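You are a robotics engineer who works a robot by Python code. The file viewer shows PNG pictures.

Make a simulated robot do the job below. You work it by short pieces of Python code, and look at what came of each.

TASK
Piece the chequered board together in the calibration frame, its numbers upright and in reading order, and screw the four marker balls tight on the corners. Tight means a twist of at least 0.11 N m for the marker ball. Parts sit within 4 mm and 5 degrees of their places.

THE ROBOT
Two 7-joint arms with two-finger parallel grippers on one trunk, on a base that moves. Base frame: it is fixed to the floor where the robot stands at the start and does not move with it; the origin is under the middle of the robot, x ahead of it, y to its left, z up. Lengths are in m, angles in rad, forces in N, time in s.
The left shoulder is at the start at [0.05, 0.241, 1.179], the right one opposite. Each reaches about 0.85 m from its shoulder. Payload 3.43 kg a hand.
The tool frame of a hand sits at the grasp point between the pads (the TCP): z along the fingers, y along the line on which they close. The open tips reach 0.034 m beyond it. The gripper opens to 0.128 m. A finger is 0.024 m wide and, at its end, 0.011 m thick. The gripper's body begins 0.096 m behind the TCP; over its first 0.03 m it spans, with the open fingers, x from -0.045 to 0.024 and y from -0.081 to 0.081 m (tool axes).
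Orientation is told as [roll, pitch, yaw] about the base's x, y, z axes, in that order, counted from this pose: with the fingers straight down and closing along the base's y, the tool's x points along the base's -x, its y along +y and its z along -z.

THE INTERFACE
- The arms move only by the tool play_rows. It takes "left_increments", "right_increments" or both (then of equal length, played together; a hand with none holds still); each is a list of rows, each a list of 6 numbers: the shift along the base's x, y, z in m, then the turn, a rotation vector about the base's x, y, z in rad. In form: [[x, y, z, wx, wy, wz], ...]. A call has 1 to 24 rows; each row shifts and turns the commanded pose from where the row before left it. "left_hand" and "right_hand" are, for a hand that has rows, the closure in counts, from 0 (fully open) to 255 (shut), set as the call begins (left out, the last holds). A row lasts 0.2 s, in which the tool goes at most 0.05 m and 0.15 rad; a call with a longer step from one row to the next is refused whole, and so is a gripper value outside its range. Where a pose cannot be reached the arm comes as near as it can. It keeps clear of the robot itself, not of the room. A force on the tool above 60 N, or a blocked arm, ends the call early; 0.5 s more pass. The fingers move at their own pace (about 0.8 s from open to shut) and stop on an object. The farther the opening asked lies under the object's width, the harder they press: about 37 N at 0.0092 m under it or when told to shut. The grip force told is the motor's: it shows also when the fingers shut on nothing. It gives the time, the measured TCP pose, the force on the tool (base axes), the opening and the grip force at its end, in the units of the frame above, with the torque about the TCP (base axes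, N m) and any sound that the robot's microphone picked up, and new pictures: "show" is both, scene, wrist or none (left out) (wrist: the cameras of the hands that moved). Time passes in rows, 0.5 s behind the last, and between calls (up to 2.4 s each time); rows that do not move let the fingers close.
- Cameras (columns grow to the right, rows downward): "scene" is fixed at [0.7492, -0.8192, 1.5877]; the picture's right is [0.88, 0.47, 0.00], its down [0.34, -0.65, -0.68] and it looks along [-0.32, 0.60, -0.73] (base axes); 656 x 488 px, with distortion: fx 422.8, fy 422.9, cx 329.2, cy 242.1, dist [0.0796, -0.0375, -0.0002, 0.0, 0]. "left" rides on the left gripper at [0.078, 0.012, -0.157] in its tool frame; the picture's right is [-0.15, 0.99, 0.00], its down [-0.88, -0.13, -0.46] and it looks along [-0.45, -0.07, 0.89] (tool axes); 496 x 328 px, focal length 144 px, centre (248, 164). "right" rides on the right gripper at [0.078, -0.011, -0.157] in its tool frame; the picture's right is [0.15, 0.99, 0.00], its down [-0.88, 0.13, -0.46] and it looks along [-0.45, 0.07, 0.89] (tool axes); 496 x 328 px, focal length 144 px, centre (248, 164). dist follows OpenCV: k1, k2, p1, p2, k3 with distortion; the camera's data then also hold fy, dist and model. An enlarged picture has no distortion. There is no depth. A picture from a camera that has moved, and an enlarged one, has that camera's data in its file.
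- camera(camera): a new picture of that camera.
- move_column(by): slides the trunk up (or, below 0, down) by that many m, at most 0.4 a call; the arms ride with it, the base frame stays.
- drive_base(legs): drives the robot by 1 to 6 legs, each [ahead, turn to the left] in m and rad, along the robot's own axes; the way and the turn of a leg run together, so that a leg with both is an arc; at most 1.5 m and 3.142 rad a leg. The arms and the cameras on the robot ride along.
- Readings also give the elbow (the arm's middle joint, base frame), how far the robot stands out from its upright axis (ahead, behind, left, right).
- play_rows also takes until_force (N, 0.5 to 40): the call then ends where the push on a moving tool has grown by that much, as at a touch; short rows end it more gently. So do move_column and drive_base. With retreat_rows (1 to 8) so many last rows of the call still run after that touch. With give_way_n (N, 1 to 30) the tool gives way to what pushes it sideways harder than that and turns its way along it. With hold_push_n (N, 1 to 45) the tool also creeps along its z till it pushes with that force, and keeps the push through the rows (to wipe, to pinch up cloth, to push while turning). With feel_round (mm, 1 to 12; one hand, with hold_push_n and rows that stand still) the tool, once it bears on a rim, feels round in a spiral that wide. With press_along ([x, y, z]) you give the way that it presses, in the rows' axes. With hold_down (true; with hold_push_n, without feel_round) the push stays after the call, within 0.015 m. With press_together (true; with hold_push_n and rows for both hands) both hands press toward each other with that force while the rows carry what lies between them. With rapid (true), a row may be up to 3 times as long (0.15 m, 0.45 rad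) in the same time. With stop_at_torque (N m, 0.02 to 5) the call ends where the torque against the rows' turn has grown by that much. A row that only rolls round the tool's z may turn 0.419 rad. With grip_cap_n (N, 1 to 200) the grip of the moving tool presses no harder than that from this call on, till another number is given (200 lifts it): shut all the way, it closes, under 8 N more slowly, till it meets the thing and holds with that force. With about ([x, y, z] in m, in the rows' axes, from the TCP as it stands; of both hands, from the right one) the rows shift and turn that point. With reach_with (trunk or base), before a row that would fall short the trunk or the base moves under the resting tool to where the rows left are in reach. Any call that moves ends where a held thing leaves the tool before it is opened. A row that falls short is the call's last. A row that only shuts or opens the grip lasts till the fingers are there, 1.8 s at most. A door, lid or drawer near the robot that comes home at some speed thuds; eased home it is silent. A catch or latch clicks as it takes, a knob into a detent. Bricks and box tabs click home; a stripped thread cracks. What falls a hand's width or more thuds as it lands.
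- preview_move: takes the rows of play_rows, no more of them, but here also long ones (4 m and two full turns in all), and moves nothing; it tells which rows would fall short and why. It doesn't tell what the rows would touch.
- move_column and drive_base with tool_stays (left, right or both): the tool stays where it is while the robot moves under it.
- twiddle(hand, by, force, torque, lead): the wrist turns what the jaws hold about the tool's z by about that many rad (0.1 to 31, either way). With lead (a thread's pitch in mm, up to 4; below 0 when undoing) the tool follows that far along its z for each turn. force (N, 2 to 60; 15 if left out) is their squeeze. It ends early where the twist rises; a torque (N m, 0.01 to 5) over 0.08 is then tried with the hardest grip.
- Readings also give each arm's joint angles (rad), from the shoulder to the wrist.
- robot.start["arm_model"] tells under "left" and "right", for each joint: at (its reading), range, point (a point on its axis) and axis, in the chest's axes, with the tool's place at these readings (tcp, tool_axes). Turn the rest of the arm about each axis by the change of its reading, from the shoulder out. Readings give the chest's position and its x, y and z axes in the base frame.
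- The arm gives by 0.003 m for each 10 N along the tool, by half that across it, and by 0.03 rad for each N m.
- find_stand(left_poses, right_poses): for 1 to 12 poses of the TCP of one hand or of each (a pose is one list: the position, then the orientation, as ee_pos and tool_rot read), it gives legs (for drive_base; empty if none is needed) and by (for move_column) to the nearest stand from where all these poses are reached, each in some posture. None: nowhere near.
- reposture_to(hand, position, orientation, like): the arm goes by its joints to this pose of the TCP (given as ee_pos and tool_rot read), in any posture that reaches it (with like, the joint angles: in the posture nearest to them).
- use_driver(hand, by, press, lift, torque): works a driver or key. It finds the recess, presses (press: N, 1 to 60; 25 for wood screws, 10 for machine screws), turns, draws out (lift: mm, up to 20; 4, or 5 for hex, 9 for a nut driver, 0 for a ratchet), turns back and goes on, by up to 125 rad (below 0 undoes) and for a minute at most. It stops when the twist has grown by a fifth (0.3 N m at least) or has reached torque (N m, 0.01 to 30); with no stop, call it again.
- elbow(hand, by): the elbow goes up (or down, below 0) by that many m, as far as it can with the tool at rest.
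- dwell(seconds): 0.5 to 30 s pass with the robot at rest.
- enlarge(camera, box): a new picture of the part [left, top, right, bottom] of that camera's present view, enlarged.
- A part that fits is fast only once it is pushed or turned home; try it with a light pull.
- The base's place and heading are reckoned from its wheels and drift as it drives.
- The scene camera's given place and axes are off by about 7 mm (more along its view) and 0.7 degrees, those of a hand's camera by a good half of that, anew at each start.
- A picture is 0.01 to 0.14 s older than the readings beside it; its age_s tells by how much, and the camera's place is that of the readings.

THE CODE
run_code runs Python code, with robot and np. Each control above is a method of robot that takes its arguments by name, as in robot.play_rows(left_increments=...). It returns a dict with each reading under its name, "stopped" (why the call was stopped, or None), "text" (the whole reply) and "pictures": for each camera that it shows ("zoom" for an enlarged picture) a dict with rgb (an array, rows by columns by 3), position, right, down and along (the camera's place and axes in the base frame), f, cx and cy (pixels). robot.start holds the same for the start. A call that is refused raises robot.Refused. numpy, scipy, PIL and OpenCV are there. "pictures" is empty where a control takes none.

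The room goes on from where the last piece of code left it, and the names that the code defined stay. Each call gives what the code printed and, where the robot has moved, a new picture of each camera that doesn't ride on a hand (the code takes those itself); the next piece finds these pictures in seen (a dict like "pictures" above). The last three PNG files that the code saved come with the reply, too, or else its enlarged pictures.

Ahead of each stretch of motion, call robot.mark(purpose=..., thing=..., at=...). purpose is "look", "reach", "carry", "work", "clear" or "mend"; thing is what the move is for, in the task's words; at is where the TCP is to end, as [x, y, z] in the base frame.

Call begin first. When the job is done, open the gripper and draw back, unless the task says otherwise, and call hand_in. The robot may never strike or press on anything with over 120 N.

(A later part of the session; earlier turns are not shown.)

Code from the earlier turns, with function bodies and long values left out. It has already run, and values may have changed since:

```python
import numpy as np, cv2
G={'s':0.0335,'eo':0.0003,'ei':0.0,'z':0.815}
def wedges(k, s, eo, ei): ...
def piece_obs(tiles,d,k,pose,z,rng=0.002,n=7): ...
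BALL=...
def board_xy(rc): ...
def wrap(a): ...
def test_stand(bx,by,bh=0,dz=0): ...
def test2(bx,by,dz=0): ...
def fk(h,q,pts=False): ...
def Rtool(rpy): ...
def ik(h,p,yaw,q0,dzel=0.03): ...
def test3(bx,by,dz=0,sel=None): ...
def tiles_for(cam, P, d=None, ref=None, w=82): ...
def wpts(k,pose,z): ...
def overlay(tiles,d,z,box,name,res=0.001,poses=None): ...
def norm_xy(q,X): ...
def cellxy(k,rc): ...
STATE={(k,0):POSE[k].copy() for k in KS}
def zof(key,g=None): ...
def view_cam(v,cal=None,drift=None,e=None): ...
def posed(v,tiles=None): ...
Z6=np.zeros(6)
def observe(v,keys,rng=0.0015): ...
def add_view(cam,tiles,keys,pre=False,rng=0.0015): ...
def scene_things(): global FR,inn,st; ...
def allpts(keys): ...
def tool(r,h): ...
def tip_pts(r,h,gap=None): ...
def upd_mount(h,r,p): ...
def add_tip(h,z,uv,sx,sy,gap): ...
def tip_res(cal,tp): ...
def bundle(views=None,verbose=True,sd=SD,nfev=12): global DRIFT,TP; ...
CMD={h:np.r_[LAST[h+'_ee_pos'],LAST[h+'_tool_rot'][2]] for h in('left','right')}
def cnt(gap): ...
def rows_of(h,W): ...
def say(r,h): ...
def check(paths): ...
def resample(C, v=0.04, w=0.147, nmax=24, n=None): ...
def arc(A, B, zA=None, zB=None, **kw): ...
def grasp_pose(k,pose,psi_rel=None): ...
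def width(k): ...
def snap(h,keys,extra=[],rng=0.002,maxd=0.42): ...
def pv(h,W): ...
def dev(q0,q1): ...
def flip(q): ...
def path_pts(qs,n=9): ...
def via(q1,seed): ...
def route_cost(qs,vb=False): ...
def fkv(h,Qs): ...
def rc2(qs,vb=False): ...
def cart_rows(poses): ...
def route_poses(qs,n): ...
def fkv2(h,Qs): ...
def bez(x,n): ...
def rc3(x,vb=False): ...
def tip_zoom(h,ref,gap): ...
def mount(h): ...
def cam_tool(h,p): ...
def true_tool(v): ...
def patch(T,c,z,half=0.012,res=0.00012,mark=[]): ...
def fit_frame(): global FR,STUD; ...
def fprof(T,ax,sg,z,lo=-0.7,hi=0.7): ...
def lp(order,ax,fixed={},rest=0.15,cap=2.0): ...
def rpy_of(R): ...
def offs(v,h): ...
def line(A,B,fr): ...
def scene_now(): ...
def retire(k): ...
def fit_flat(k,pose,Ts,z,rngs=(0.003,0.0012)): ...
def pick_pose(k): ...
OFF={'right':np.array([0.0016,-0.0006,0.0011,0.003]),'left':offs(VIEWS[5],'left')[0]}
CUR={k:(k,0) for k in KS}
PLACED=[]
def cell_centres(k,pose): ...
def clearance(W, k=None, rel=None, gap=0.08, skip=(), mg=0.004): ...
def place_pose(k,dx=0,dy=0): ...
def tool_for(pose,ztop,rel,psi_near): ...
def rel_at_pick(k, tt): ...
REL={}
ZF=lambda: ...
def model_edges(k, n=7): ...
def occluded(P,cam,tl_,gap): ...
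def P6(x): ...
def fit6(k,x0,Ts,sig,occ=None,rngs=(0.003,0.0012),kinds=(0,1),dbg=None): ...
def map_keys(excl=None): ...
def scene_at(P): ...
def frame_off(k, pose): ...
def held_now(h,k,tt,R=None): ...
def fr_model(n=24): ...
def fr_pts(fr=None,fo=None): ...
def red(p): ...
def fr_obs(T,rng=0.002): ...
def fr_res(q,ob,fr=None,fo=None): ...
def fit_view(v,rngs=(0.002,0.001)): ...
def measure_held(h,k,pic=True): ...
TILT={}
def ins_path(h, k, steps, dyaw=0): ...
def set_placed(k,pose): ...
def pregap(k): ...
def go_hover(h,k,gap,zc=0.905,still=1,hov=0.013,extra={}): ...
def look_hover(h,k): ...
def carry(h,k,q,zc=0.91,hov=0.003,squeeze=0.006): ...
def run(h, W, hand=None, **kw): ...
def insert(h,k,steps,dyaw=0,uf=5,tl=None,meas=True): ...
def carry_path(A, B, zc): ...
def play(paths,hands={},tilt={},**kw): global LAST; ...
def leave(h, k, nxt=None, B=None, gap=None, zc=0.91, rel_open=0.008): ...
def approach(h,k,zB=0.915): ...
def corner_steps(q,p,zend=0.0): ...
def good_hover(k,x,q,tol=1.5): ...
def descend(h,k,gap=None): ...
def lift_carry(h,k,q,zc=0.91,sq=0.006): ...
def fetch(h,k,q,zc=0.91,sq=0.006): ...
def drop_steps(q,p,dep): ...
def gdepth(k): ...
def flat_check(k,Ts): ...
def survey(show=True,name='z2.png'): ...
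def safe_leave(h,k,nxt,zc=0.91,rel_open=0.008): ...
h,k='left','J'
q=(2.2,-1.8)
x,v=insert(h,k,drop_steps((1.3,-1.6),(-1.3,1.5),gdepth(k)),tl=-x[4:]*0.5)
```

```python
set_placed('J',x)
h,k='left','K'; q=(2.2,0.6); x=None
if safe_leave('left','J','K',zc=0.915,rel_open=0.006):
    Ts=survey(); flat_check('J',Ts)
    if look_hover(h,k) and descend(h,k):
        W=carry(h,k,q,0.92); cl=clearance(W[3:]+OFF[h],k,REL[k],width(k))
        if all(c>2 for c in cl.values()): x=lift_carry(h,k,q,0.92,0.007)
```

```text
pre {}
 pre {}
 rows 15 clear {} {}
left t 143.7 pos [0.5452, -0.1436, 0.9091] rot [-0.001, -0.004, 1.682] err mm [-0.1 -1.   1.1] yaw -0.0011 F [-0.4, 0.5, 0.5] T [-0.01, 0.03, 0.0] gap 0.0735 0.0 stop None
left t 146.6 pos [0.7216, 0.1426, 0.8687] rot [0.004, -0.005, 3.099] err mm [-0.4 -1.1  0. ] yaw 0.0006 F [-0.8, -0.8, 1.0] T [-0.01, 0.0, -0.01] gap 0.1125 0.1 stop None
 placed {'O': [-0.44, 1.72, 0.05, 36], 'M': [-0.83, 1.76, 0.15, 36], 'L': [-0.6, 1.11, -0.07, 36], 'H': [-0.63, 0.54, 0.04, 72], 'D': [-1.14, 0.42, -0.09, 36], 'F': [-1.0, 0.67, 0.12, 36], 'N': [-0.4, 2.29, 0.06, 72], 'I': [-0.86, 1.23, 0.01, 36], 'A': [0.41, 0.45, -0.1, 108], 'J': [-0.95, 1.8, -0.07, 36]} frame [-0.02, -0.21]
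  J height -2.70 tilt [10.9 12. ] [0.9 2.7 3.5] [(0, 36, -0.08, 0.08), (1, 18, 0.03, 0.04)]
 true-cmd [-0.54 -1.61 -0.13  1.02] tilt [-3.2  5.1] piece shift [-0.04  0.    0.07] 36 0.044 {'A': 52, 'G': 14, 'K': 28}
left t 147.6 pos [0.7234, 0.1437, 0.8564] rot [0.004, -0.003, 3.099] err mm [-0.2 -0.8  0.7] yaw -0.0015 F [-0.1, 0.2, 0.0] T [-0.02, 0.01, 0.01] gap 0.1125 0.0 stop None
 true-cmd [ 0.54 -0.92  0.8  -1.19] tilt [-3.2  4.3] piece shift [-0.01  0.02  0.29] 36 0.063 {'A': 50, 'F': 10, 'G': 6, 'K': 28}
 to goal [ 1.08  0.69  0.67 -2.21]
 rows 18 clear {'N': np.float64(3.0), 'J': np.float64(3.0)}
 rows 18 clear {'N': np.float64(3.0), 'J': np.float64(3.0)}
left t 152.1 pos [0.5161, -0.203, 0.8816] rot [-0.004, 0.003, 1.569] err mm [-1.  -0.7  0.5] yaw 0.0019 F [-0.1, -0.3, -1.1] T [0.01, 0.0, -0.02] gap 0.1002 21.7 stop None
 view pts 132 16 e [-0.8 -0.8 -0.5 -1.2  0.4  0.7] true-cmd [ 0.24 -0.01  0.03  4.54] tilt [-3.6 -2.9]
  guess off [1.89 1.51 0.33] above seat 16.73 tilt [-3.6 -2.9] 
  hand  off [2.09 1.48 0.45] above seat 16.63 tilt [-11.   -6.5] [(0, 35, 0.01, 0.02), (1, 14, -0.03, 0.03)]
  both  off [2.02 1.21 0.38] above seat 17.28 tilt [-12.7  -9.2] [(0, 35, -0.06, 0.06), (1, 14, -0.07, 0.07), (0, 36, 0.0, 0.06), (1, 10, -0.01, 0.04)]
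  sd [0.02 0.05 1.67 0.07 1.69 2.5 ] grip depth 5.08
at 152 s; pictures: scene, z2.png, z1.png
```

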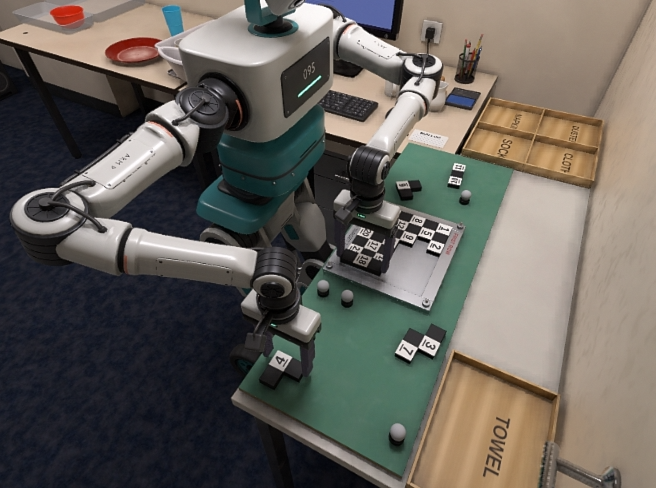

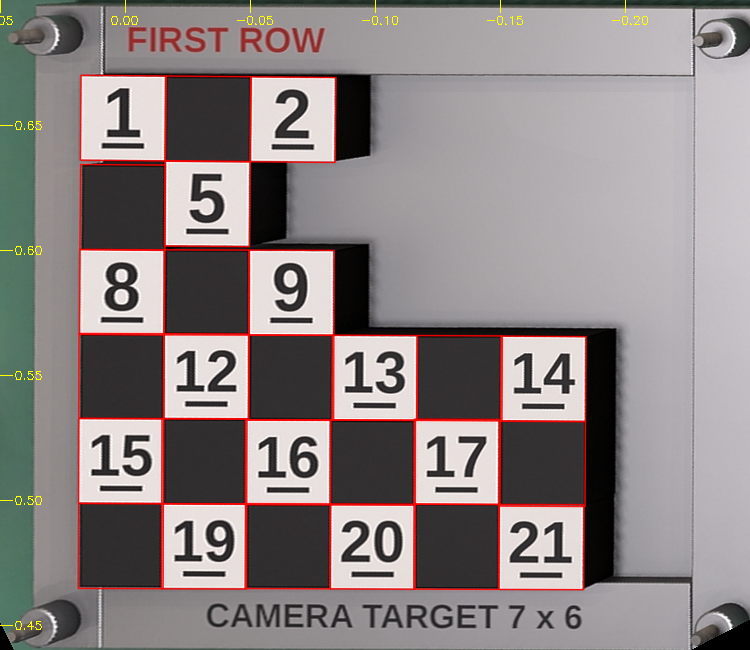

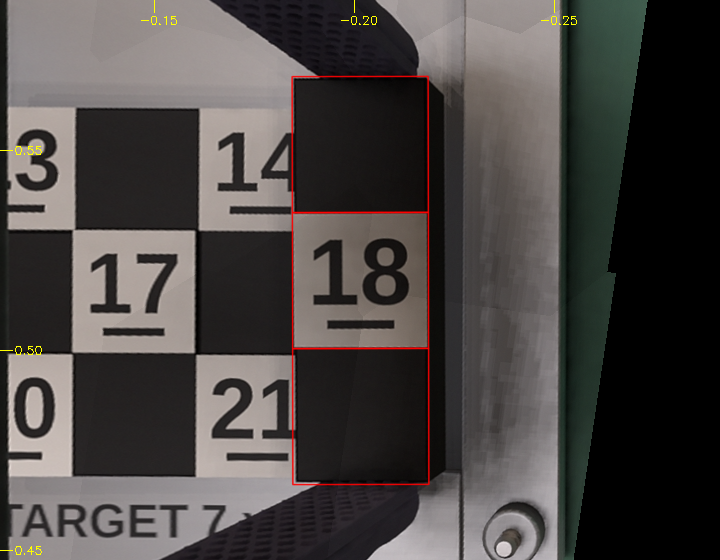

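```python
x,v=insert(h,k,[(1.9,0.7,14.5),(1.8,0.7,10.5),(1.7,0.9,6.5),(1.2,0.9,2.6),(-0.3,0.9,1.3),(-1.0,0.9,0.9),(-1.0,0.9,0.0)],tl=-x[4:]*0.6)
```

```text
left t 153.6 pos [0.5146, -0.2037, 0.8654] rot [0.003, -0.012, 1.562] err mm [ 0.5 -1.1  1.6] yaw 0.0016 F [0.3, 0.0, 0.3] T [-0.01, 0.01, 0.02] gap 0.1002 22.0 stop None
 view pts 142 16 e [ 0.5  0.   0.1 -0.6  1.3  0.8] true-cmd [ 0.88 -0.5   0.71  2.47] tilt [9.2 3.3]
  guess off [-0.36  0.41 -0.12] above seat 0.67 tilt [9.2 3.3] 
  hand  off [-0.48  2.14 -0.13] above seat 0.43 tilt [16.7  8.6] [(0, 29, -0.01, 0.04), (1, 18, 0.01, 0.03)]
  both  off [-0.52  1.16 -0.5 ] above seat 1.01 tilt [41.5 -3. ] [(0, 29, -0.03, 0.1), (1, 18, 0.49, 0.49), (0, 34, -0.06, 0.06), (1, 15, 0.02, 0.03)]
  sd [0.03 0.07 2.55 0.1  2.13 3.42] grip depth 5.42
at 154 s; pictures: scene, z1.png
```

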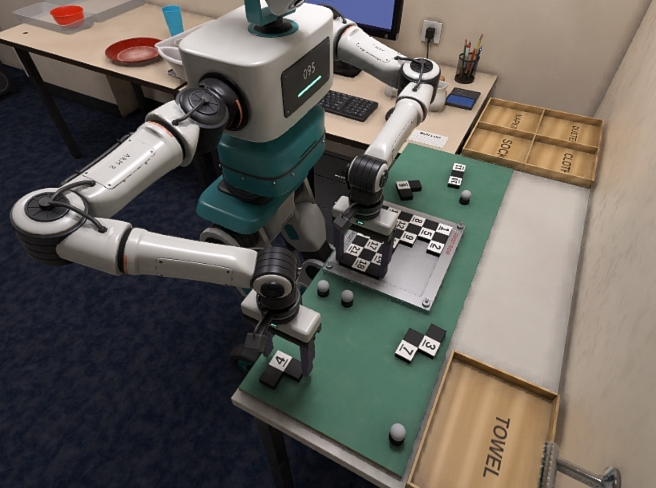

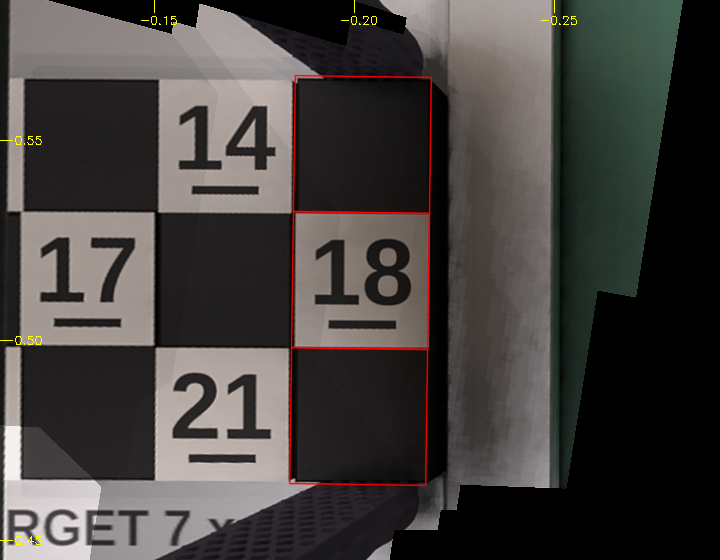

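```python
set_placed('K',place_pose('K',-0.45,0.6))
h,k='right','C'; q=(-2.2,2.2); x=None
if safe_leave('left','K','G',zc=0.915,rel_open=0.007):
    Ts=survey(); print(look_hover('left','G'))
    if look_hover(h,k) and descend(h,k):
        W=carry(h,k,q,0.92); cl=clearance(W[3:]+OFF[h],k,REL[k],width(k))
        if all(c>2 for c in cl.values()): x=lift_carry(h,k,q,0.92)
if x is not None and good_hover(k,x,q): x,v=insert(h,k,corner_steps(q,(0.9,-0.9)),tl=-x[4:]*0.3)
```

```text
pre {}
 pre {}
 rows 16 clear {} {}
left t 157.6 pos [0.6169, 0.2517, 0.8697] rot [0.012, -0.003, -3.038] err mm [-0.4  0.2  1.6] yaw 0.0034 F [-1.1, 1.1, 0.0] T [0.05, 0.01, 0.0] gap 0.1122 0.0 stop None
 placed {'O': [-0.45, 1.71, 0.05, 36], 'M': [-0.82, 1.76, 0.15, 36], 'L': [-0.6, 1.18, 0.12, 36], 'H': [-0.63, 0.53, 0.05, 72], 'D': [-1.14, 0.43, -0.08, 36], 'F': [-1.0, 0.67, 0.12, 36], 'N': [-0.4, 2.28, 0.05, 72], 'I': [-0.87, 1.23, -0.0, 36], 'A': [0.41, 0.45, -0.1, 108], 'J': [-0.95, 1.8, -0.07, 36], 'K': [-0.51, 0.71, -0.01, 36]} frame [-0.02, -0.28]
 true-cmd [ 0.89 -0.31  1.4   2.7 ] tilt [-11.5   4. ] piece shift [0.02 0.04 0.49] 70 0.054 {'A': 71, 'D': 28, 'G': 55}
True
 true-cmd [-0.29  2.31  4.4  -2.23] tilt [3.8 6.9] piece shift [-0.   -0.01 -0.34] 36 0.016 {'C': 28}
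right t 158.7 pos [0.4914, -0.4952, 0.8559] rot [-0.002, -0.008, 1.573] err mm [1.  0.7 4. ] yaw 0.005 F [0.7, 0.2, -0.1] T [-0.02, -0.01, 0.01] gap 0.0776 0.0 stop None
 true-cmd [0.52 0.62 3.82 3.93] tilt [ 6.5 -2.4] piece shift [0.   0.   0.38] 36 0.017 {'C': 28}
 to goal [ 0.81 -1.69 -0.13  6.16]
 rows 27 clear {}
 rows 27 clear {}
right t 160.6 pos [0.4928, -0.4876, 0.9012] rot [-0.004, -0.008, 1.646] err mm [-1.1  1.1  2.9] yaw 0.0022 F [0.1, 0.2, -1.1] T [0.01, 0.0, 0.0] gap 0.0664 21.8 stop None
right t 165.6 pos [0.6312, -0.1987, 0.8808] rot [0.002, -0.007, -1.579] err mm [-0.5  1.3  3.5] yaw 0.0006 F [0.5, -0.1, -0.1] T [-0.01, 0.0, 0.02] gap 0.0664 22.5 stop None
 view pts 237 53 e [-1.   0.3  0.8  0.4 -0.  -0.8] true-cmd [ 0.63  1.57  3.51 -0.44] tilt [-4.6 -1.5]
  guess off [-2.06  3.13 -0.25] above seat 17.20 tilt [-4.6 -1.5] 
  hand  off [-2.28  3.3  -0.28] above seat 16.71 tilt [ 0.7 -4.2] [(0, 19, -0.01, 0.01), (1, 12, 0.0, 0.01)]
  both  off [-2.36  3.53 -0.23] above seat 17.31 tilt [ 0.4 -4.8] [(0, 19, -0.04, 0.04), (1, 12, -0.05, 0.05), (0, 26, -0.02, 0.03), (1, 24, -0.01, 0.02)]
  sd [0.03 0.03 0.88 0.04 1.1  1.68] grip depth 5.45
right t 167.2 pos [0.6337, -0.2023, 0.8628] rot [0.001, -0.006, -1.573] err mm [-1.3  2.2  2.8] yaw 0.0026 F [-0.3, -0.1, -0.5] T [-0.02, -0.01, 0.0] gap 0.0664 22.0 stop None
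 view pts 210 51 e [-0.2 -0.7  1.3  0.   0.6 -0.5] true-cmd [0.27 1.97 3.8  3.42] tilt [-4.4 -1.2]
  guess off [ 0.5  -0.48  0.22] above seat 0.28 tilt [-4.4 -1.2] 
  hand  off [ 0.57 -0.64  0.19] above seat -0.19 tilt [ 1.4 -0.6] [(0, 27, -0.01, 0.01), (1, 9, 0.0, 0.01)]
  both  off [ 0.54 -0.47  0.28] above seat 0.20 tilt [ 1.  -1.5] [(0, 27, -0.03, 0.04), (1, 9, -0.05, 0.05), (0, 27, -0.02, 0.04), (1, 24, -0.02, 0.03)]
  sd [0.03 0.02 0.92 0.03 1.13 1.73] grip depth 5.37
at 167 s; pictures: scene, z2.png, z1.png
```

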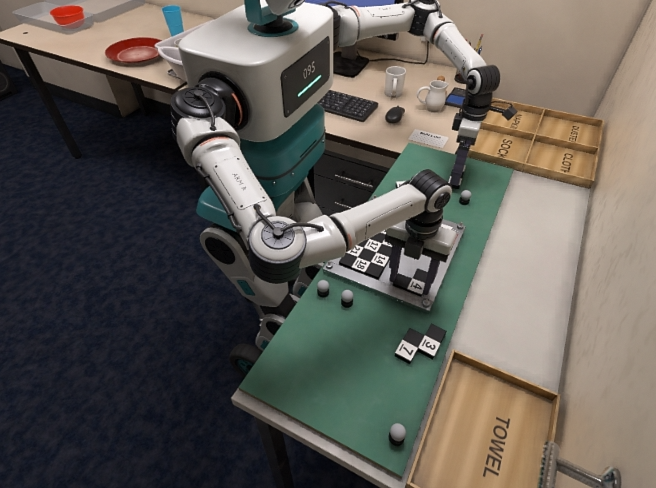

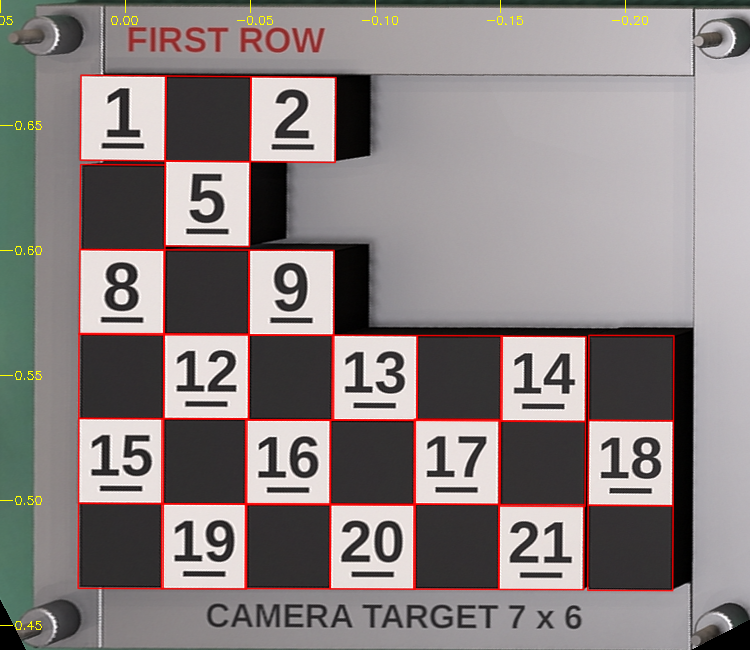

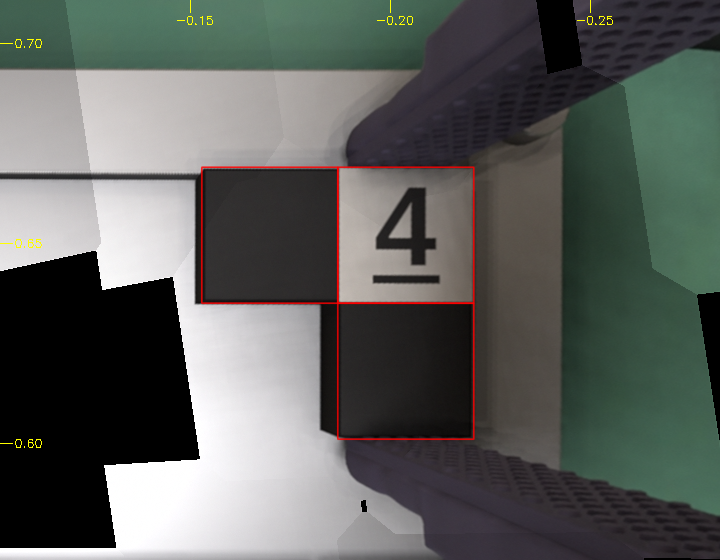

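```python
set_placed('C',x)
h,k='right','B'; q=(-2.5,0.0); x=None
if safe_leave('right','C','B',zc=0.905,rel_open=0.008):
    Ts=survey()
    if look_hover(h,k) and descend(h,k):
        W=carry(h,k,q,0.91); cl=clearance(W[3:]+OFF[h],k,REL[k],width(k))
        if all(c>2 for c in cl.values()): x=lift_carry(h,k,q,0.91)
```

```text
pre {}
 pre {}
 rows 8 clear {} {}
right t 169.6 pos [0.7039, -0.3292, 0.8671] rot [-0.004, 0.0, -1.659] err mm [-0.6  0.4  2. ] yaw 0.0053 F [-0.4, 0.5, 0.1] T [0.03, 0.03, 0.0] gap 0.0777 0.0 stop None
 placed {'O': [-0.44, 1.69, 0.03, 31], 'M': [-0.82, 1.76, 0.16, 36], 'L': [-0.6, 1.18, 0.12, 36], 'H': [-0.63, 0.53, 0.05, 72], 'D': [-1.14, 0.43, -0.09, 36], 'F': ('unseen', 10), 'N': ('unseen', 0), 'I': ('unseen', 0), 'A': ('unseen', 14), 'J': ('unseen', 0), 'K': ('unseen', 0), 'C': ('unseen', 0)} frame [0.01, -0.28]
 true-cmd [0.28 0.64 3.24 3.94] tilt [2.7 3.8] piece shift [ 0.01 -0.   -0.29] 72 0.018 {'B': 56, 'C': 28, 'K': 19}
right t 170.6 pos [0.704, -0.3263, 0.8552] rot [-0.004, -0.001, -1.659] err mm [-0.5  1.9  3. ] yaw 0.0058 F [-0.4, 0.3, 0.2] T [0.03, 0.0, -0.04] gap 0.0777 0.1 stop None
 true-cmd [0.3  1.48 3.19 4.85] tilt [1.2 3.5] piece shift [0.   0.01 0.06] 72 0.018 {'B': 56, 'C': 28, 'K': 18}
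 to goal [ 0.01  0.84 -0.47  0.91]
 rows 12 clear {'C': np.float64(3.0), 'A': np.float64(3.0)}
 rows 12 clear {'C': np.float64(3.0), 'A': np.float64(3.0)}
right t 173.8 pos [0.6312, -0.1342, 0.8811] rot [-0.004, -0.003, -1.587] err mm [-0.8  1.7  3.5] yaw -0.0065 F [0.1, 0.4, -1.6] T [0.01, 0.03, -0.03] gap 0.0667 21.6 stop None
 view pts 376 53 e [-0.7 -2.2 -0.8 -0.4  2.  -0.3] true-cmd [ 1.09  1.82  3.83 -4.89] tilt [-3.7  2.8]
  guess off [-1.72  0.35 -0.56] above seat 18.14 tilt [-3.7  2.8] 
  hand  off [-2.01  0.15 -0.11] above seat 17.35 tilt [-2.1  0.3] [(0, 58, -0.01, 0.02), (1, 9, -0.0, 0.0)]
  both  off [-2.09  0.29 -0.13] above seat 17.65 tilt [0.1 1.6] [(0, 58, -0.01, 0.04), (1, 9, -0.02, 0.02), (0, 56, 0.0, 0.04), (1, 20, 0.01, 0.02)]
  sd [0.02 0.02 0.49 0.03 0.73 1.06] grip depth 5.18
at 174 s; pictures: scene, z2.png, z1.png
```

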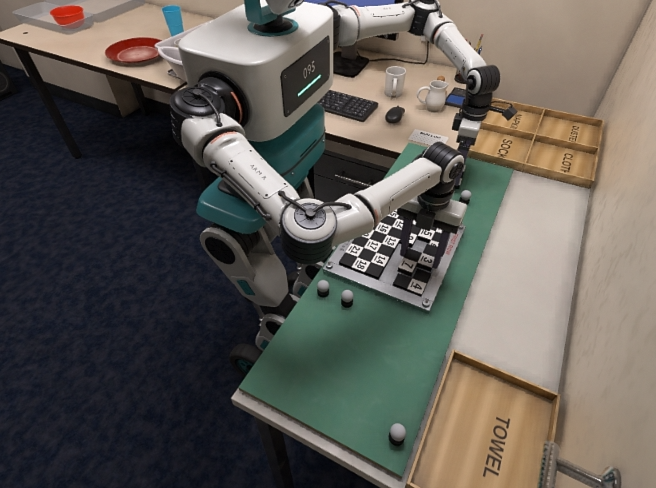

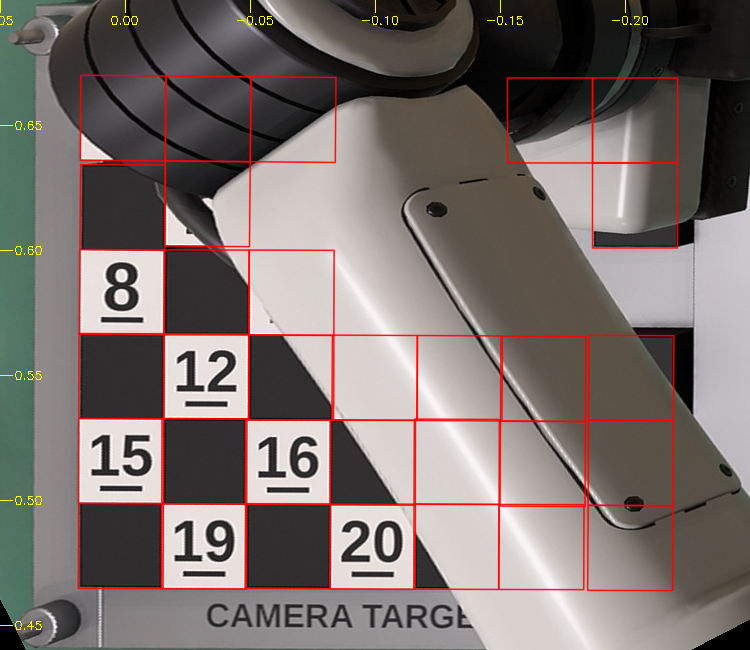

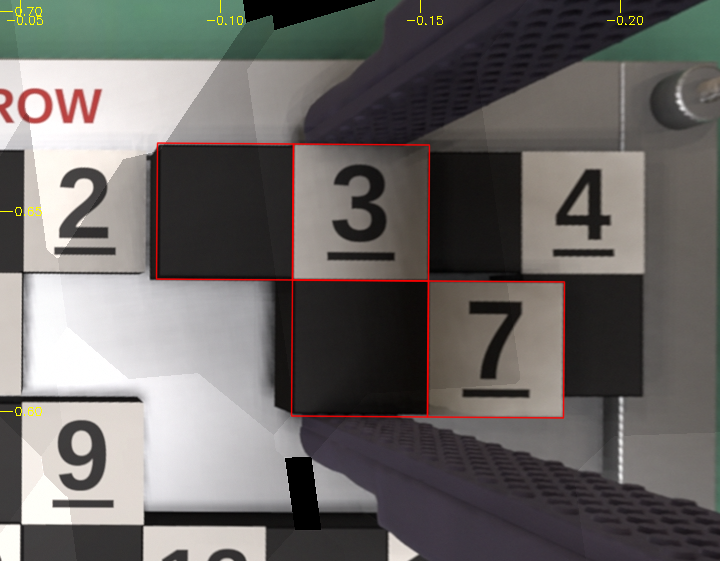

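```python
Ts=survey(False)
for k_ in 'AC':
    p,n,e=fit_flat(k_,STATE[CUR[k_]],[posed(v)],ZF(),rngs=(0.0015,0.001)); print(k_,frame_off(k_,p),n,e)
oa=frame_off('A',STATE[CUR['A']]); oc=frame_off('C',STATE[CUR['C']]); ym=(oa[1]+oc[1])/2; print(oa,oc,ym)
if oa[1]-oc[1]>0.5:
    x,v=insert(h,k,[(-2.1,ym,15.3),(-2.1,ym,12),(-2.1,ym,7),(-1.5,ym-0.3,2.6),(0.2,-0.9,1.2),(0.9,-1.3,0.8),(0.9,-1.3,0.0)],uf=4)
```

```text
placed {'O': [-0.45, 1.77, -0.06, 16], 'M': [-0.82, 1.76, 0.13, 36], 'L': ('unseen', 0), 'H': [-0.64, 0.54, 0.1, 33], 'D': ('unseen', 0), 'F': [-1.03, 0.72, -0.04, 16], 'N': [-0.4, 2.28, 0.06, 72], 'I': [-0.87, 1.23, 0.01, 36], 'A': [0.41, 0.47, -0.09, 45], 'J': [-0.95, 1.8, -0.07, 36], 'K': [-0.51, 0.71, -0.01, 36], 'C': [0.54, -0.42, 0.19, 36]} frame [-0.15, -0.69]
A [ 0.46  0.42 -0.09] 19 0.010412262508439907
C [ 0.58 -0.59  0.15] 23 0.01602850769030599
[ 0.4   0.4  -0.23] [ 0.54 -0.47  0.28] -0.034999999999999976
right t 175.4 pos [0.6343, -0.1353, 0.8643] rot [-0.002, -0.003, -1.576] err mm [-0.7  2.2  4.4] yaw 0.0023 F [-0.6, -0.1, -0.8] T [0.01, 0.02, 0.01] gap 0.0667 22.2 stop None
 view pts 377 36 e [-0.9 -0.5 -0.   0.9  1.5 -0.5] true-cmd [0.45 2.11 4.16 2.1 ] tilt [-3.1  2.6]
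  guess off [ 0.26 -1.02  0.4 ] above seat 0.33 tilt [-3.1  2.6] 
  hand  off [ 0.39 -1.14  0.42] above seat -0.03 tilt [-1.7  0.2] [(0, 60, 0.01, 0.02), (1, 9, -0.01, 0.02)]
  both  off [ 0.36 -1.03  0.42] above seat 0.20 tilt [0.4 1.7] [(0, 60, 0.01, 0.03), (1, 9, -0.04, 0.04), (0, 60, -0.03, 0.03), (1, 18, 0.02, 0.03)]
  sd [0.02 0.02 0.45 0.03 0.79 1.09] grip depth 5.06
at 175 s; pictures: scene, z1.png
```

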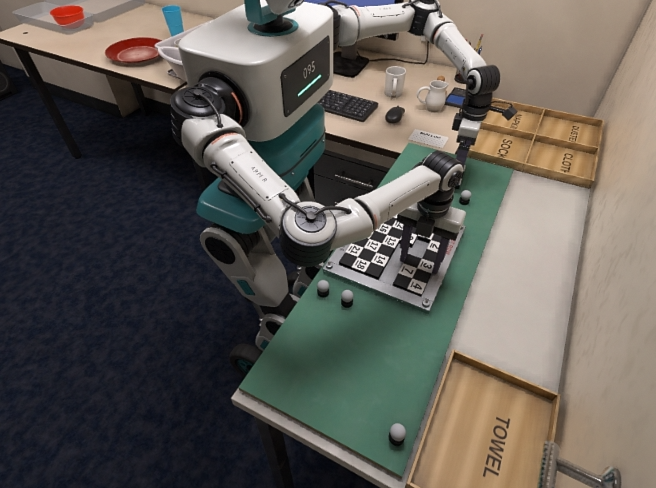

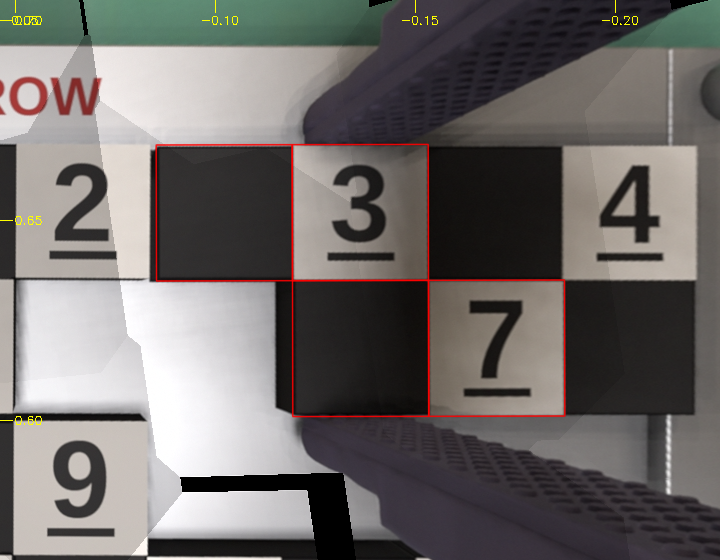

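```python
set_placed('B',x); h='right'
B=np.r_[BALL['c'][:2],0.897,np.radians(215)]-OFF[h]
W=np.vstack([CMD[h],resample(carry_path(CMD[h],B,0.925))]); print(len(W),clearance(W[2:]+OFF[h],gap=0.076))
robot.mark(purpose="clear",thing="board piece 3-7",at=B[:3].round(4).tolist())
r=run(h,W,cnt(0.076),tilt={h:-TILT[h]*0.5})
def survey(show=True,name='z2.png'):
    P=allpts([CUR[k] for k in PLACED]); Ts,T=scene_at(P+list(fr_pts()[0][::3])); out={}
    for k in PLACED:
        p,n,e=fit_flat(k,STATE[CUR[k]],[Ts],ZF(),rngs=(0.0028,0.001))
        ob=piece_obs(Ts,Z6,k,p,ZF(),0.001); E=wedges(k,G['s'],0,0); dirs={abs(int(E[i][1][0])) for i in set(ob[0])}
        if n>=27 and e<0.1 and len(dirs)==2: set_placed(k,p); out[k]=frame_off(k,p).tolist()
        else: out[k]=('unseen',n)
    fo=fr_obs(Ts); r=fr_res(Ts[0],fo)*1000
    print(' placed',out,'frame',[round(float(np.median(r[fo[0]//24==s])),2) for s in np.unique(fo[0]//24)])
    if show: overlay(Ts,Z6,ZF(),(0.44,0.70,-0.25,0.05),name,0.0004,poses={k:STATE[CUR[k]] for k in PLACED})
    return Ts
survey()
h,k='left','G'; q=(-0.1,2.2); x=None
if look_hover(h,k) and descend(h,k):
    W=carry(h,k,q,0.915); cl=clearance(W[3:]+OFF[h],k,REL[k],width(k))
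    if all(c>2 for c in cl.values()): x=lift_carry(h,k,q,0.915,0.007)
```

```text
15 {}
right t 179.3 pos [0.7232, -0.5203, 0.8969] rot [0.003, 0.001, -2.53] err mm [-1.6  1.5  4.1] yaw 0.0028 F [0.1, -0.8, -0.6] T [0.03, 0.0, 0.03] gap 0.0759 0.0 stop None
 placed {'O': [-0.45, 1.71, 0.04], 'M': [-0.82, 1.76, 0.15], 'L': [-0.61, 1.18, 0.12], 'H': [-0.63, 0.53, 0.05], 'D': [-1.14, 0.43, -0.09], 'F': [-1.0, 0.67, 0.12], 'N': [-0.4, 2.29, 0.05], 'I': [-0.87, 1.23, -0.0], 'A': [0.41, 0.45, -0.1], 'J': [-0.95, 1.8, -0.07], 'K': [-0.51, 0.71, -0.01], 'C': [0.58, -0.54, 0.13], 'B': [0.52, -0.96, 0.27]} frame [-0.01, -0.27]
 true-cmd [ 1.1  -0.75  0.42  1.48] tilt [-11.2   2.1] piece shift [0.01 0.02 0.35] 67 0.052 {'A': 71, 'D': 28, 'G': 51}
left t 180.4 pos [0.6178, 0.2505, 0.8568] rot [0.003, -0.008, -3.041] err mm [ 0.7 -1.2  1.4] yaw -0.0006 F [0.4, -0.2, -0.3] T [0.02, 0.04, -0.04] gap 0.1122 0.1 stop None
 true-cmd [ 0.94 -1.33  0.63  0.01] tilt [-2.5  6.1] piece shift [0.03 0.02 0.5 ] 68 0.049 {'A': 59, 'D': 28, 'G': 53}
 to goal [-0.16 -0.59  0.14 -1.46]
 rows 28 clear {'B': np.float64(3.0), 'I': np.float64(3.0), 'C': np.float64(3.0), 'J': np.float64(3.0), 'K': np.float64(3.0)}
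 rows 28 clear {'B': np.float64(3.0), 'I': np.float64(3.0), 'C': np.float64(3.0), 'J': np.float64(3.0), 'K': np.float64(3.0)}
left t 182.1 pos [0.6165, 0.2393, 0.8984] rot [0.003, -0.005, -3.126] err mm [ 0.3 -0.7  1.3] yaw 0.0054 F [-0.1, 0.1, -0.5] T [-0.02, 0.01, 0.03] gap 0.1007 22.6 stop None
left t 187.3 pos [0.5834, -0.1658, 0.8803] rot [0.004, -0.004, -0.005] err mm [ 0.6 -0.3 -0.5] yaw -0.0001 F [0.8, -0.5, 0.7] T [-0.05, -0.02, 0.02] gap 0.1007 22.1 stop None
 view pts 426 72 e [ 1.6  0.3  1.7  0.4 -1.3  0.1] true-cmd [ 0.86 -0.52 -0.08  2.28] tilt [ 4.2 -2.3]
  guess off [-0.19  3.01  0.13] above seat 16.79 tilt [ 4.2 -2.3] 
  hand  off [-0.13  3.07  0.13] above seat 17.10 tilt [-0.9 10.3] [(0, 53, -0.02, 0.03), (1, 8, -0.06, 0.06)]
  both  off [-0.2   3.07  0.1 ] above seat 17.21 tilt [-2.4 13.5] [(0, 53, -0.01, 0.03), (1, 8, -0.05, 0.05), (0, 19, -0.03, 0.05)]
  sd [0.04 0.03 0.76 0.09 1.82 2.84] grip depth 5.48
at 187 s; pictures: scene, z2.png, z1.png
```

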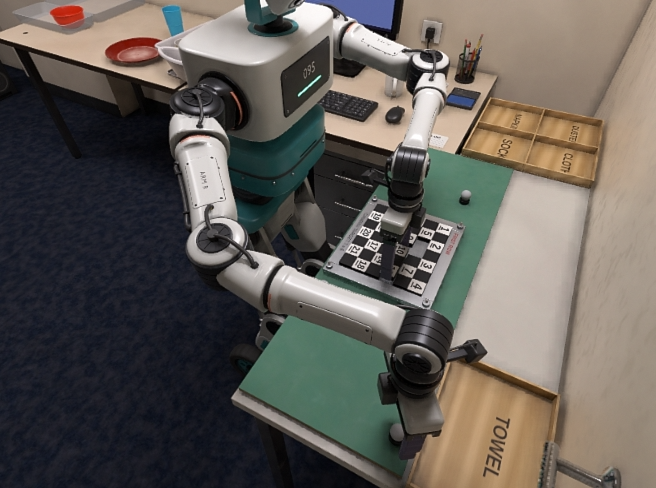

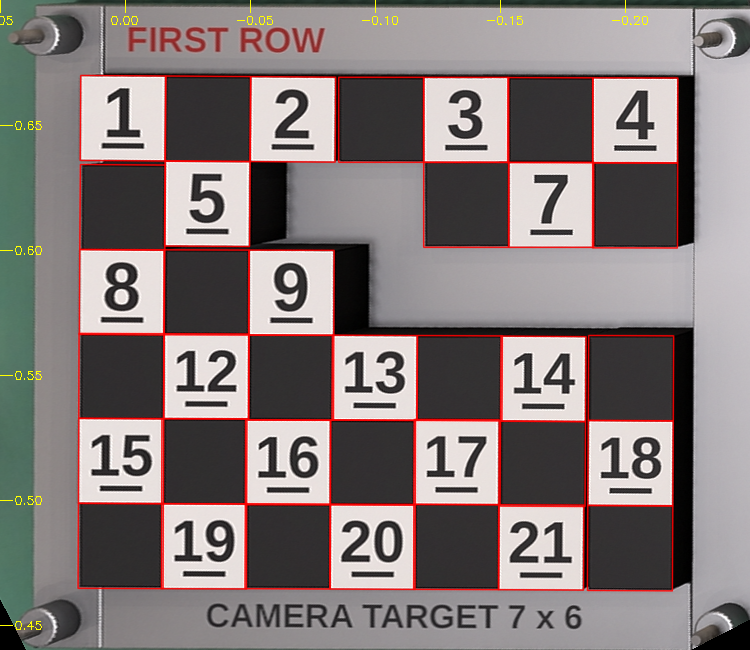

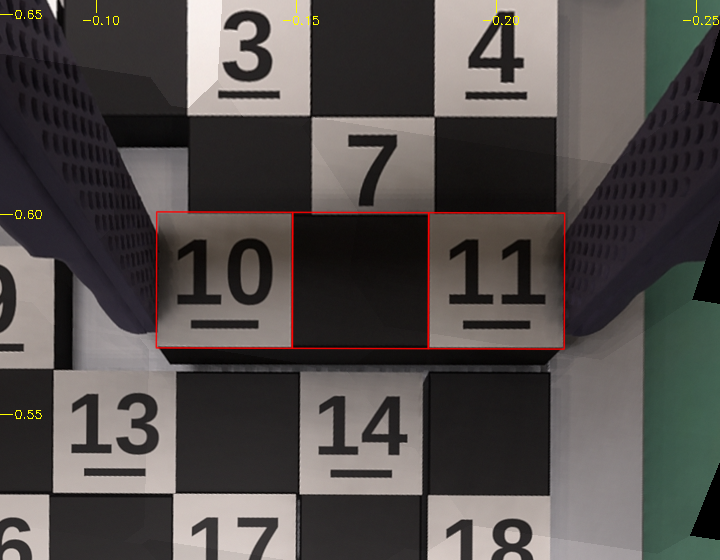

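```python
x,v=insert(h,k,[(-0.1,3.0,15.0),(-0.1,2.8,11.5),(-0.1,2.4,7),(-0.1,1.6,2.8),(-0.1,-0.1,1.2),(-0.1,-0.9,0.8),(-0.1,-0.9,0.0)],uf=4)
```

```text
left t 189.2 pos [0.583, -0.1684, 0.8637] rot [0.004, -0.004, -0.003] err mm [0.1 1.1 0.2] yaw 0.0037 F [0.3, -0.4, 0.0] T [-0.01, -0.01, -0.01] gap 0.1007 22.1 stop None
 view pts 438 51 e [ 0.4 -0.5  2.   0.1 -0.2  0.6] true-cmd [0.72 0.14 0.1  6.29] tilt [ 3.8 -2.7]
  guess off [-0.24 -0.24  0.23] above seat 0.18 tilt [ 3.8 -2.7] 
  hand  off [-0.18 -0.24  0.27] above seat 0.15 tilt [-1.4  7.6] [(0, 56, -0.02, 0.03)]
  both  off [-0.21 -0.25  0.21] above seat 0.13 tilt [-4.   9.7] [(0, 56, -0.01, 0.02), (0, 18, -0.02, 0.04)]
  sd [0.04 0.03 0.78 0.09 1.84 2.93] grip depth 5.43
at 189 s; pictures: scene, z1.png
```

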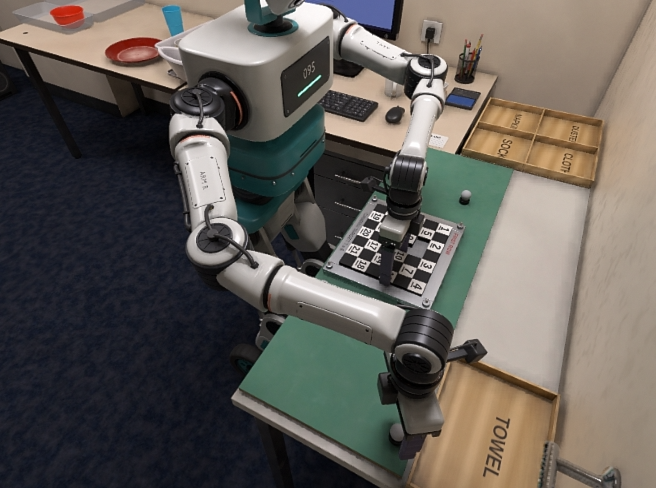

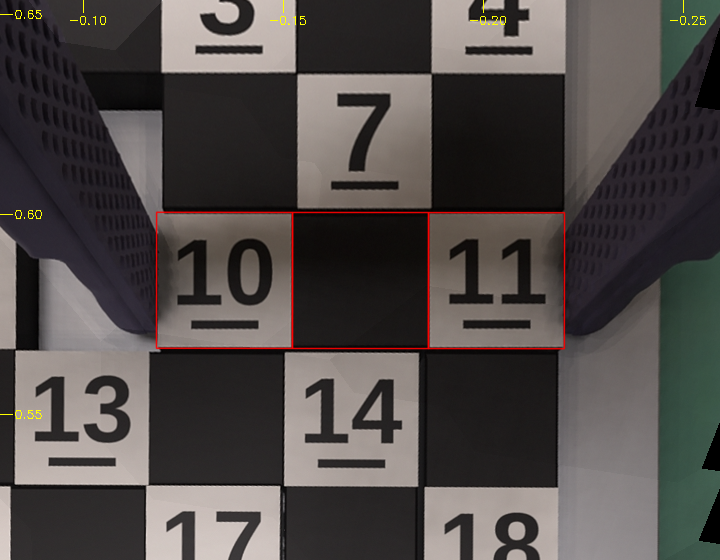

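```python
set_placed('G',x)
h,k='left','E'; q=(-0.2,0.1); x=None
if safe_leave('left','G','E',zc=0.91,rel_open=0.007):
    Ts=survey()
    if look_hover(h,k) and descend(h,k):
        W=carry(h,k,q,0.915); cl=clearance(W[3:]+OFF[h],k,REL[k],width(k))
        if all(c>2 for c in cl.values()): x=lift_carry(h,k,q,0.915)
```

```text
pre {}
 pre {}
 rows 12 clear {} {}
left t 190.9 pos [0.575, -0.1425, 0.9058] rot [0.002, -0.005, 0.047] err mm [-0.7  0.5  1.6] yaw -0.0014 F [-0.2, 0.4, -0.1] T [0.04, 0.03, 0.01] gap 0.1084 0.1 stop None
left t 193.1 pos [0.5044, 0.1183, 0.8695] rot [0.004, -0.004, 0.595] err mm [-0.4 -0.6  0.4] yaw 0.0027 F [-0.5, -0.7, -0.3] T [-0.01, -0.01, -0.03] gap 0.0773 0.1 stop None
 placed {'O': [-0.45, 1.71, 0.05], 'M': [-0.82, 1.76, 0.15], 'L': [-0.6, 1.18, 0.12], 'H': [-0.63, 0.53, 0.05], 'D': [-1.14, 0.42, -0.08], 'F': [-1.0, 0.67, 0.12], 'N': [-0.4, 2.28, 0.06], 'I': [-0.87, 1.23, 0.0], 'A': [0.41, 0.45, -0.1], 'J': [-0.95, 1.8, -0.08], 'K': [-0.51, 0.71, -0.01], 'C': [0.58, -0.54, 0.13], 'B': [0.53, -0.96, 0.29], 'G': [-0.12, -0.35, 0.33]} frame [-0.02, -0.21]
 true-cmd [ 0.03 -0.29  0.25  3.18] tilt [4.2 0.5] piece shift [-0.15  0.15 -0.46] 36 0.053 {'A': 84, 'D': 28, 'E': 28, 'F': 28, 'G': 28, 'H': 56, 'I': 28, 'J': 15, 'L': 28, 'M': 28, 'N': 35, 'O': 28}
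left t 194.1 pos [0.5042, 0.12, 0.8561] rot [0.004, -0.002, 0.595] err mm [-1.3  0.7  0.3] yaw -0.0004 F [-0.1, -0.6, -0.2] T [0.0, -0.01, 0.04] gap 0.0773 0.1 stop None
 true-cmd [ 0.32  0.24  0.21 -1.25] tilt [4.7 1.1] piece shift [-0.17  0.17 -0.01] 35 0.044 {'A': 84, 'D': 28, 'E': 26, 'F': 28, 'G': 28, 'H': 56, 'I': 28, 'J': 6, 'L': 28, 'M': 28, 'N': 19, 'O': 28}
 to goal [ 0.29  0.52 -0.28 -4.44]
 rows 23 clear {'F': np.float64(3.0), 'A': np.float64(3.0), 'I': np.float64(3.0), 'B': np.float64(3.0), 'G': np.float64(3.0)}
 rows 23 clear {'F': np.float64(3.0), 'A': np.float64(3.0), 'I': np.float64(3.0), 'B': np.float64(3.0), 'G': np.float64(3.0)}
left t 199.5 pos [0.6187, -0.0844, 0.8824] rot [-0.003, 0.001, -3.139] err mm [ 1.7 -0.   1.2] yaw 0.0062 F [-0.2, 0.1, -0.1] T [0.01, 0.03, -0.01] gap 0.0666 19.2 stop None
 view pts 266 34 e [-0.1  1.7  3.3 -0.1  0.5  0.7] true-cmd [ 1.2  -0.07  0.39  7.59] tilt [ 1.9 -2.5]
  guess off [ 0.73 -0.29  0.51] above seat 17.68 tilt [ 1.9 -2.5] 
  hand  off [ 1.07 -0.07  0.26] above seat 17.61 tilt [ 6.7 -5.5] [(0, 28, -0.01, 0.01), (1, 27, 0.02, 0.03)]
  both  off [ 1.23 -0.06  0.19] above seat 18.03 tilt [ 9.3 -9.8] [(0, 28, -0.02, 0.02), (1, 27, 0.01, 0.05), (0, 12, -0.04, 0.04), (1, 9, -0.01, 0.02)]
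  sd [0.03 0.03 1.01 0.06 2.44 1.51] grip depth 5.43
at 199 s; pictures: scene, z2.png, z1.png
```

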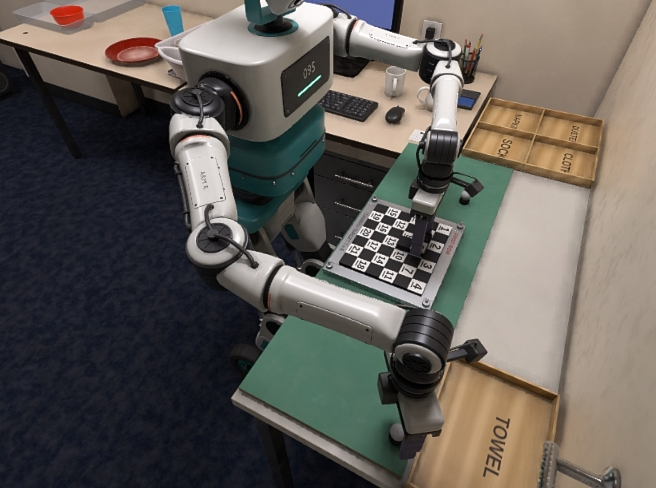

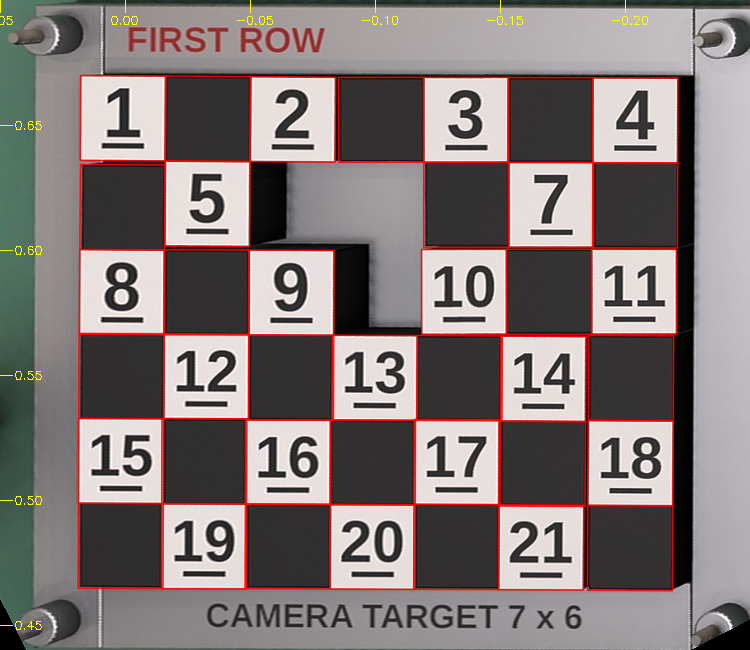

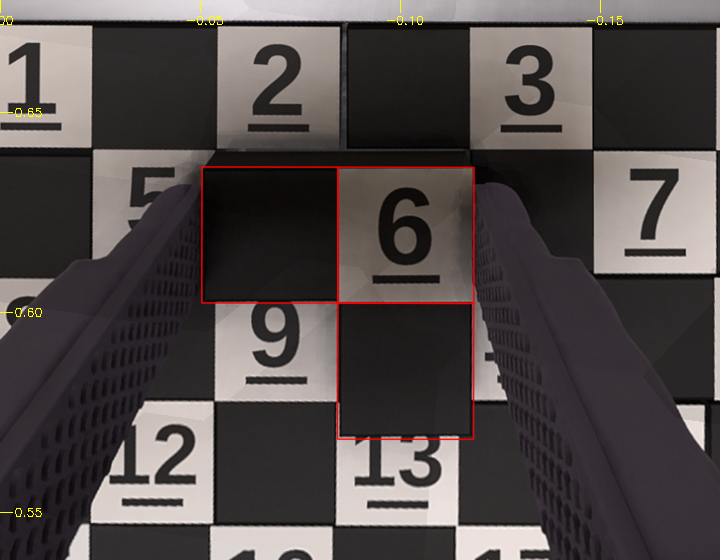

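```python
x,v=insert(h,k,[(-0.2,0.1,16.8),(-0.2,0.1,15.9)],uf=4)
o=frame_off(k,x[:3]); print(o)
if abs(o[0]+0.2)<0.7 and abs(o[1]-0.1)<0.5 and abs(o[2])<0.5:
    z_=gdepth(k)+1.0; c=((o[0]-0.2)/2,(o[1]+0.1)/2)
    x,v=insert(h,k,[(*c,13.5),(*c,10.5),(*c,z_+1),(*c,z_)],dyaw=o[2]/2,uf=4)
```

```text
left t 200.5 pos [0.6167, -0.0837, 0.8802] rot [0.0, -0.006, -3.141] err mm [1.1 0.5 1.2] yaw 0.0075 F [0.2, 0.7, -0.5] T [-0.01, 0.03, -0.02] gap 0.0666 19.6 stop None
 view pts 269 57 e [ 1.3 -4.   1.  -2.4 -1.1  0.4] true-cmd [0.41 0.01 0.37 7.53] tilt [0.  0.3]
  guess off [-0.98  0.17 -0.  ] above seat 15.88 tilt [0.  0.3] 
  hand  off [-1.22  0.12  0.06] above seat 15.61 tilt [ 4.3 -3.3] [(0, 28, -0.01, 0.02), (1, 28, 0.01, 0.06)]
  both  off [-1.12  0.13  0.03] above seat 15.90 tilt [ 5.3 -7. ] [(0, 28, -0.02, 0.03), (1, 28, 0.02, 0.06), (0, 12, -0.04, 0.04), (1, 9, -0.01, 0.03)]
  sd [0.03 0.04 1.09 0.07 2.5  1.48] grip depth 5.45
[-1.12  0.13  0.03]
at 200 s; pictures: scene, z1.png
```

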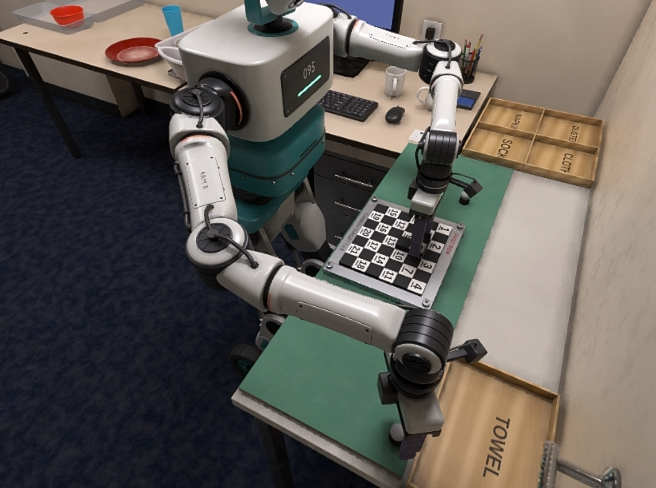

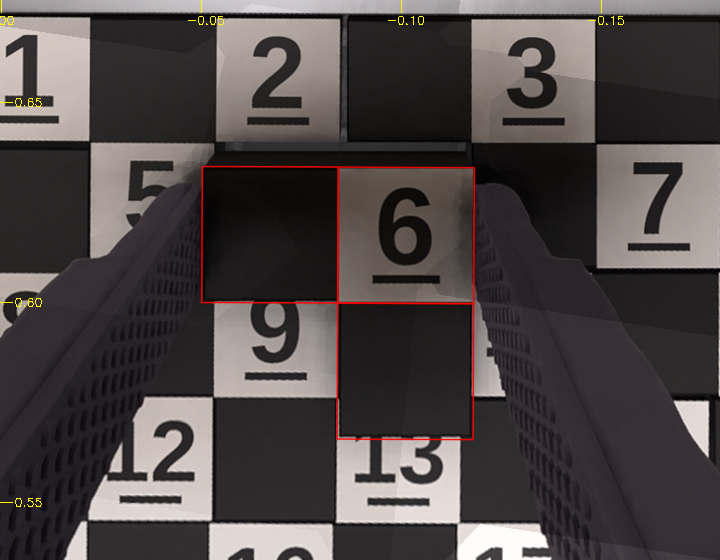

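```python
z_=gdepth(k)+1.0
x,v=insert(h,k,[(-0.3,0.1,15.7),(-0.3,0.1,14.0),(-0.3,0.1,10.5),(-0.3,0.1,z_+1),(-0.3,0.1,z_)],uf=4)
```

```text
left t 201.8 pos [0.6174, -0.0843, 0.8717] rot [0.001, -0.006, 3.141] err mm [ 1.  -0.   2.1] yaw 0.0069 F [-0.1, 0.1, -0.8] T [0.0, 0.0, 0.01] gap 0.0666 19.2 stop None
 view pts 270 33 e [-0.7 -0.3  2.2  0.6  0.5  0.9] true-cmd [ 0.91 -0.14  0.09  8.71] tilt [-2.6  4.2]
  guess off [ 0.2  -0.05  0.07] above seat 6.18 tilt [-2.6  4.2] 
  hand  off [ 0.05 -0.16  0.1 ] above seat 6.06 tilt [ 1.1 -0.8] [(0, 28, 0.01, 0.01), (1, 28, -0.01, 0.03)]
  both  off [ 0.11 -0.15  0.05] above seat 6.22 tilt [ 2.6 -2. ] [(0, 28, 0.01, 0.02), (1, 28, -0.01, 0.03), (0, 12, -0.0, 0.03), (1, 15, 0.02, 0.04)]
  sd [0.03 0.03 0.93 0.06 1.88 1.25] grip depth 5.49
at 202 s; pictures: scene, z1.png
```

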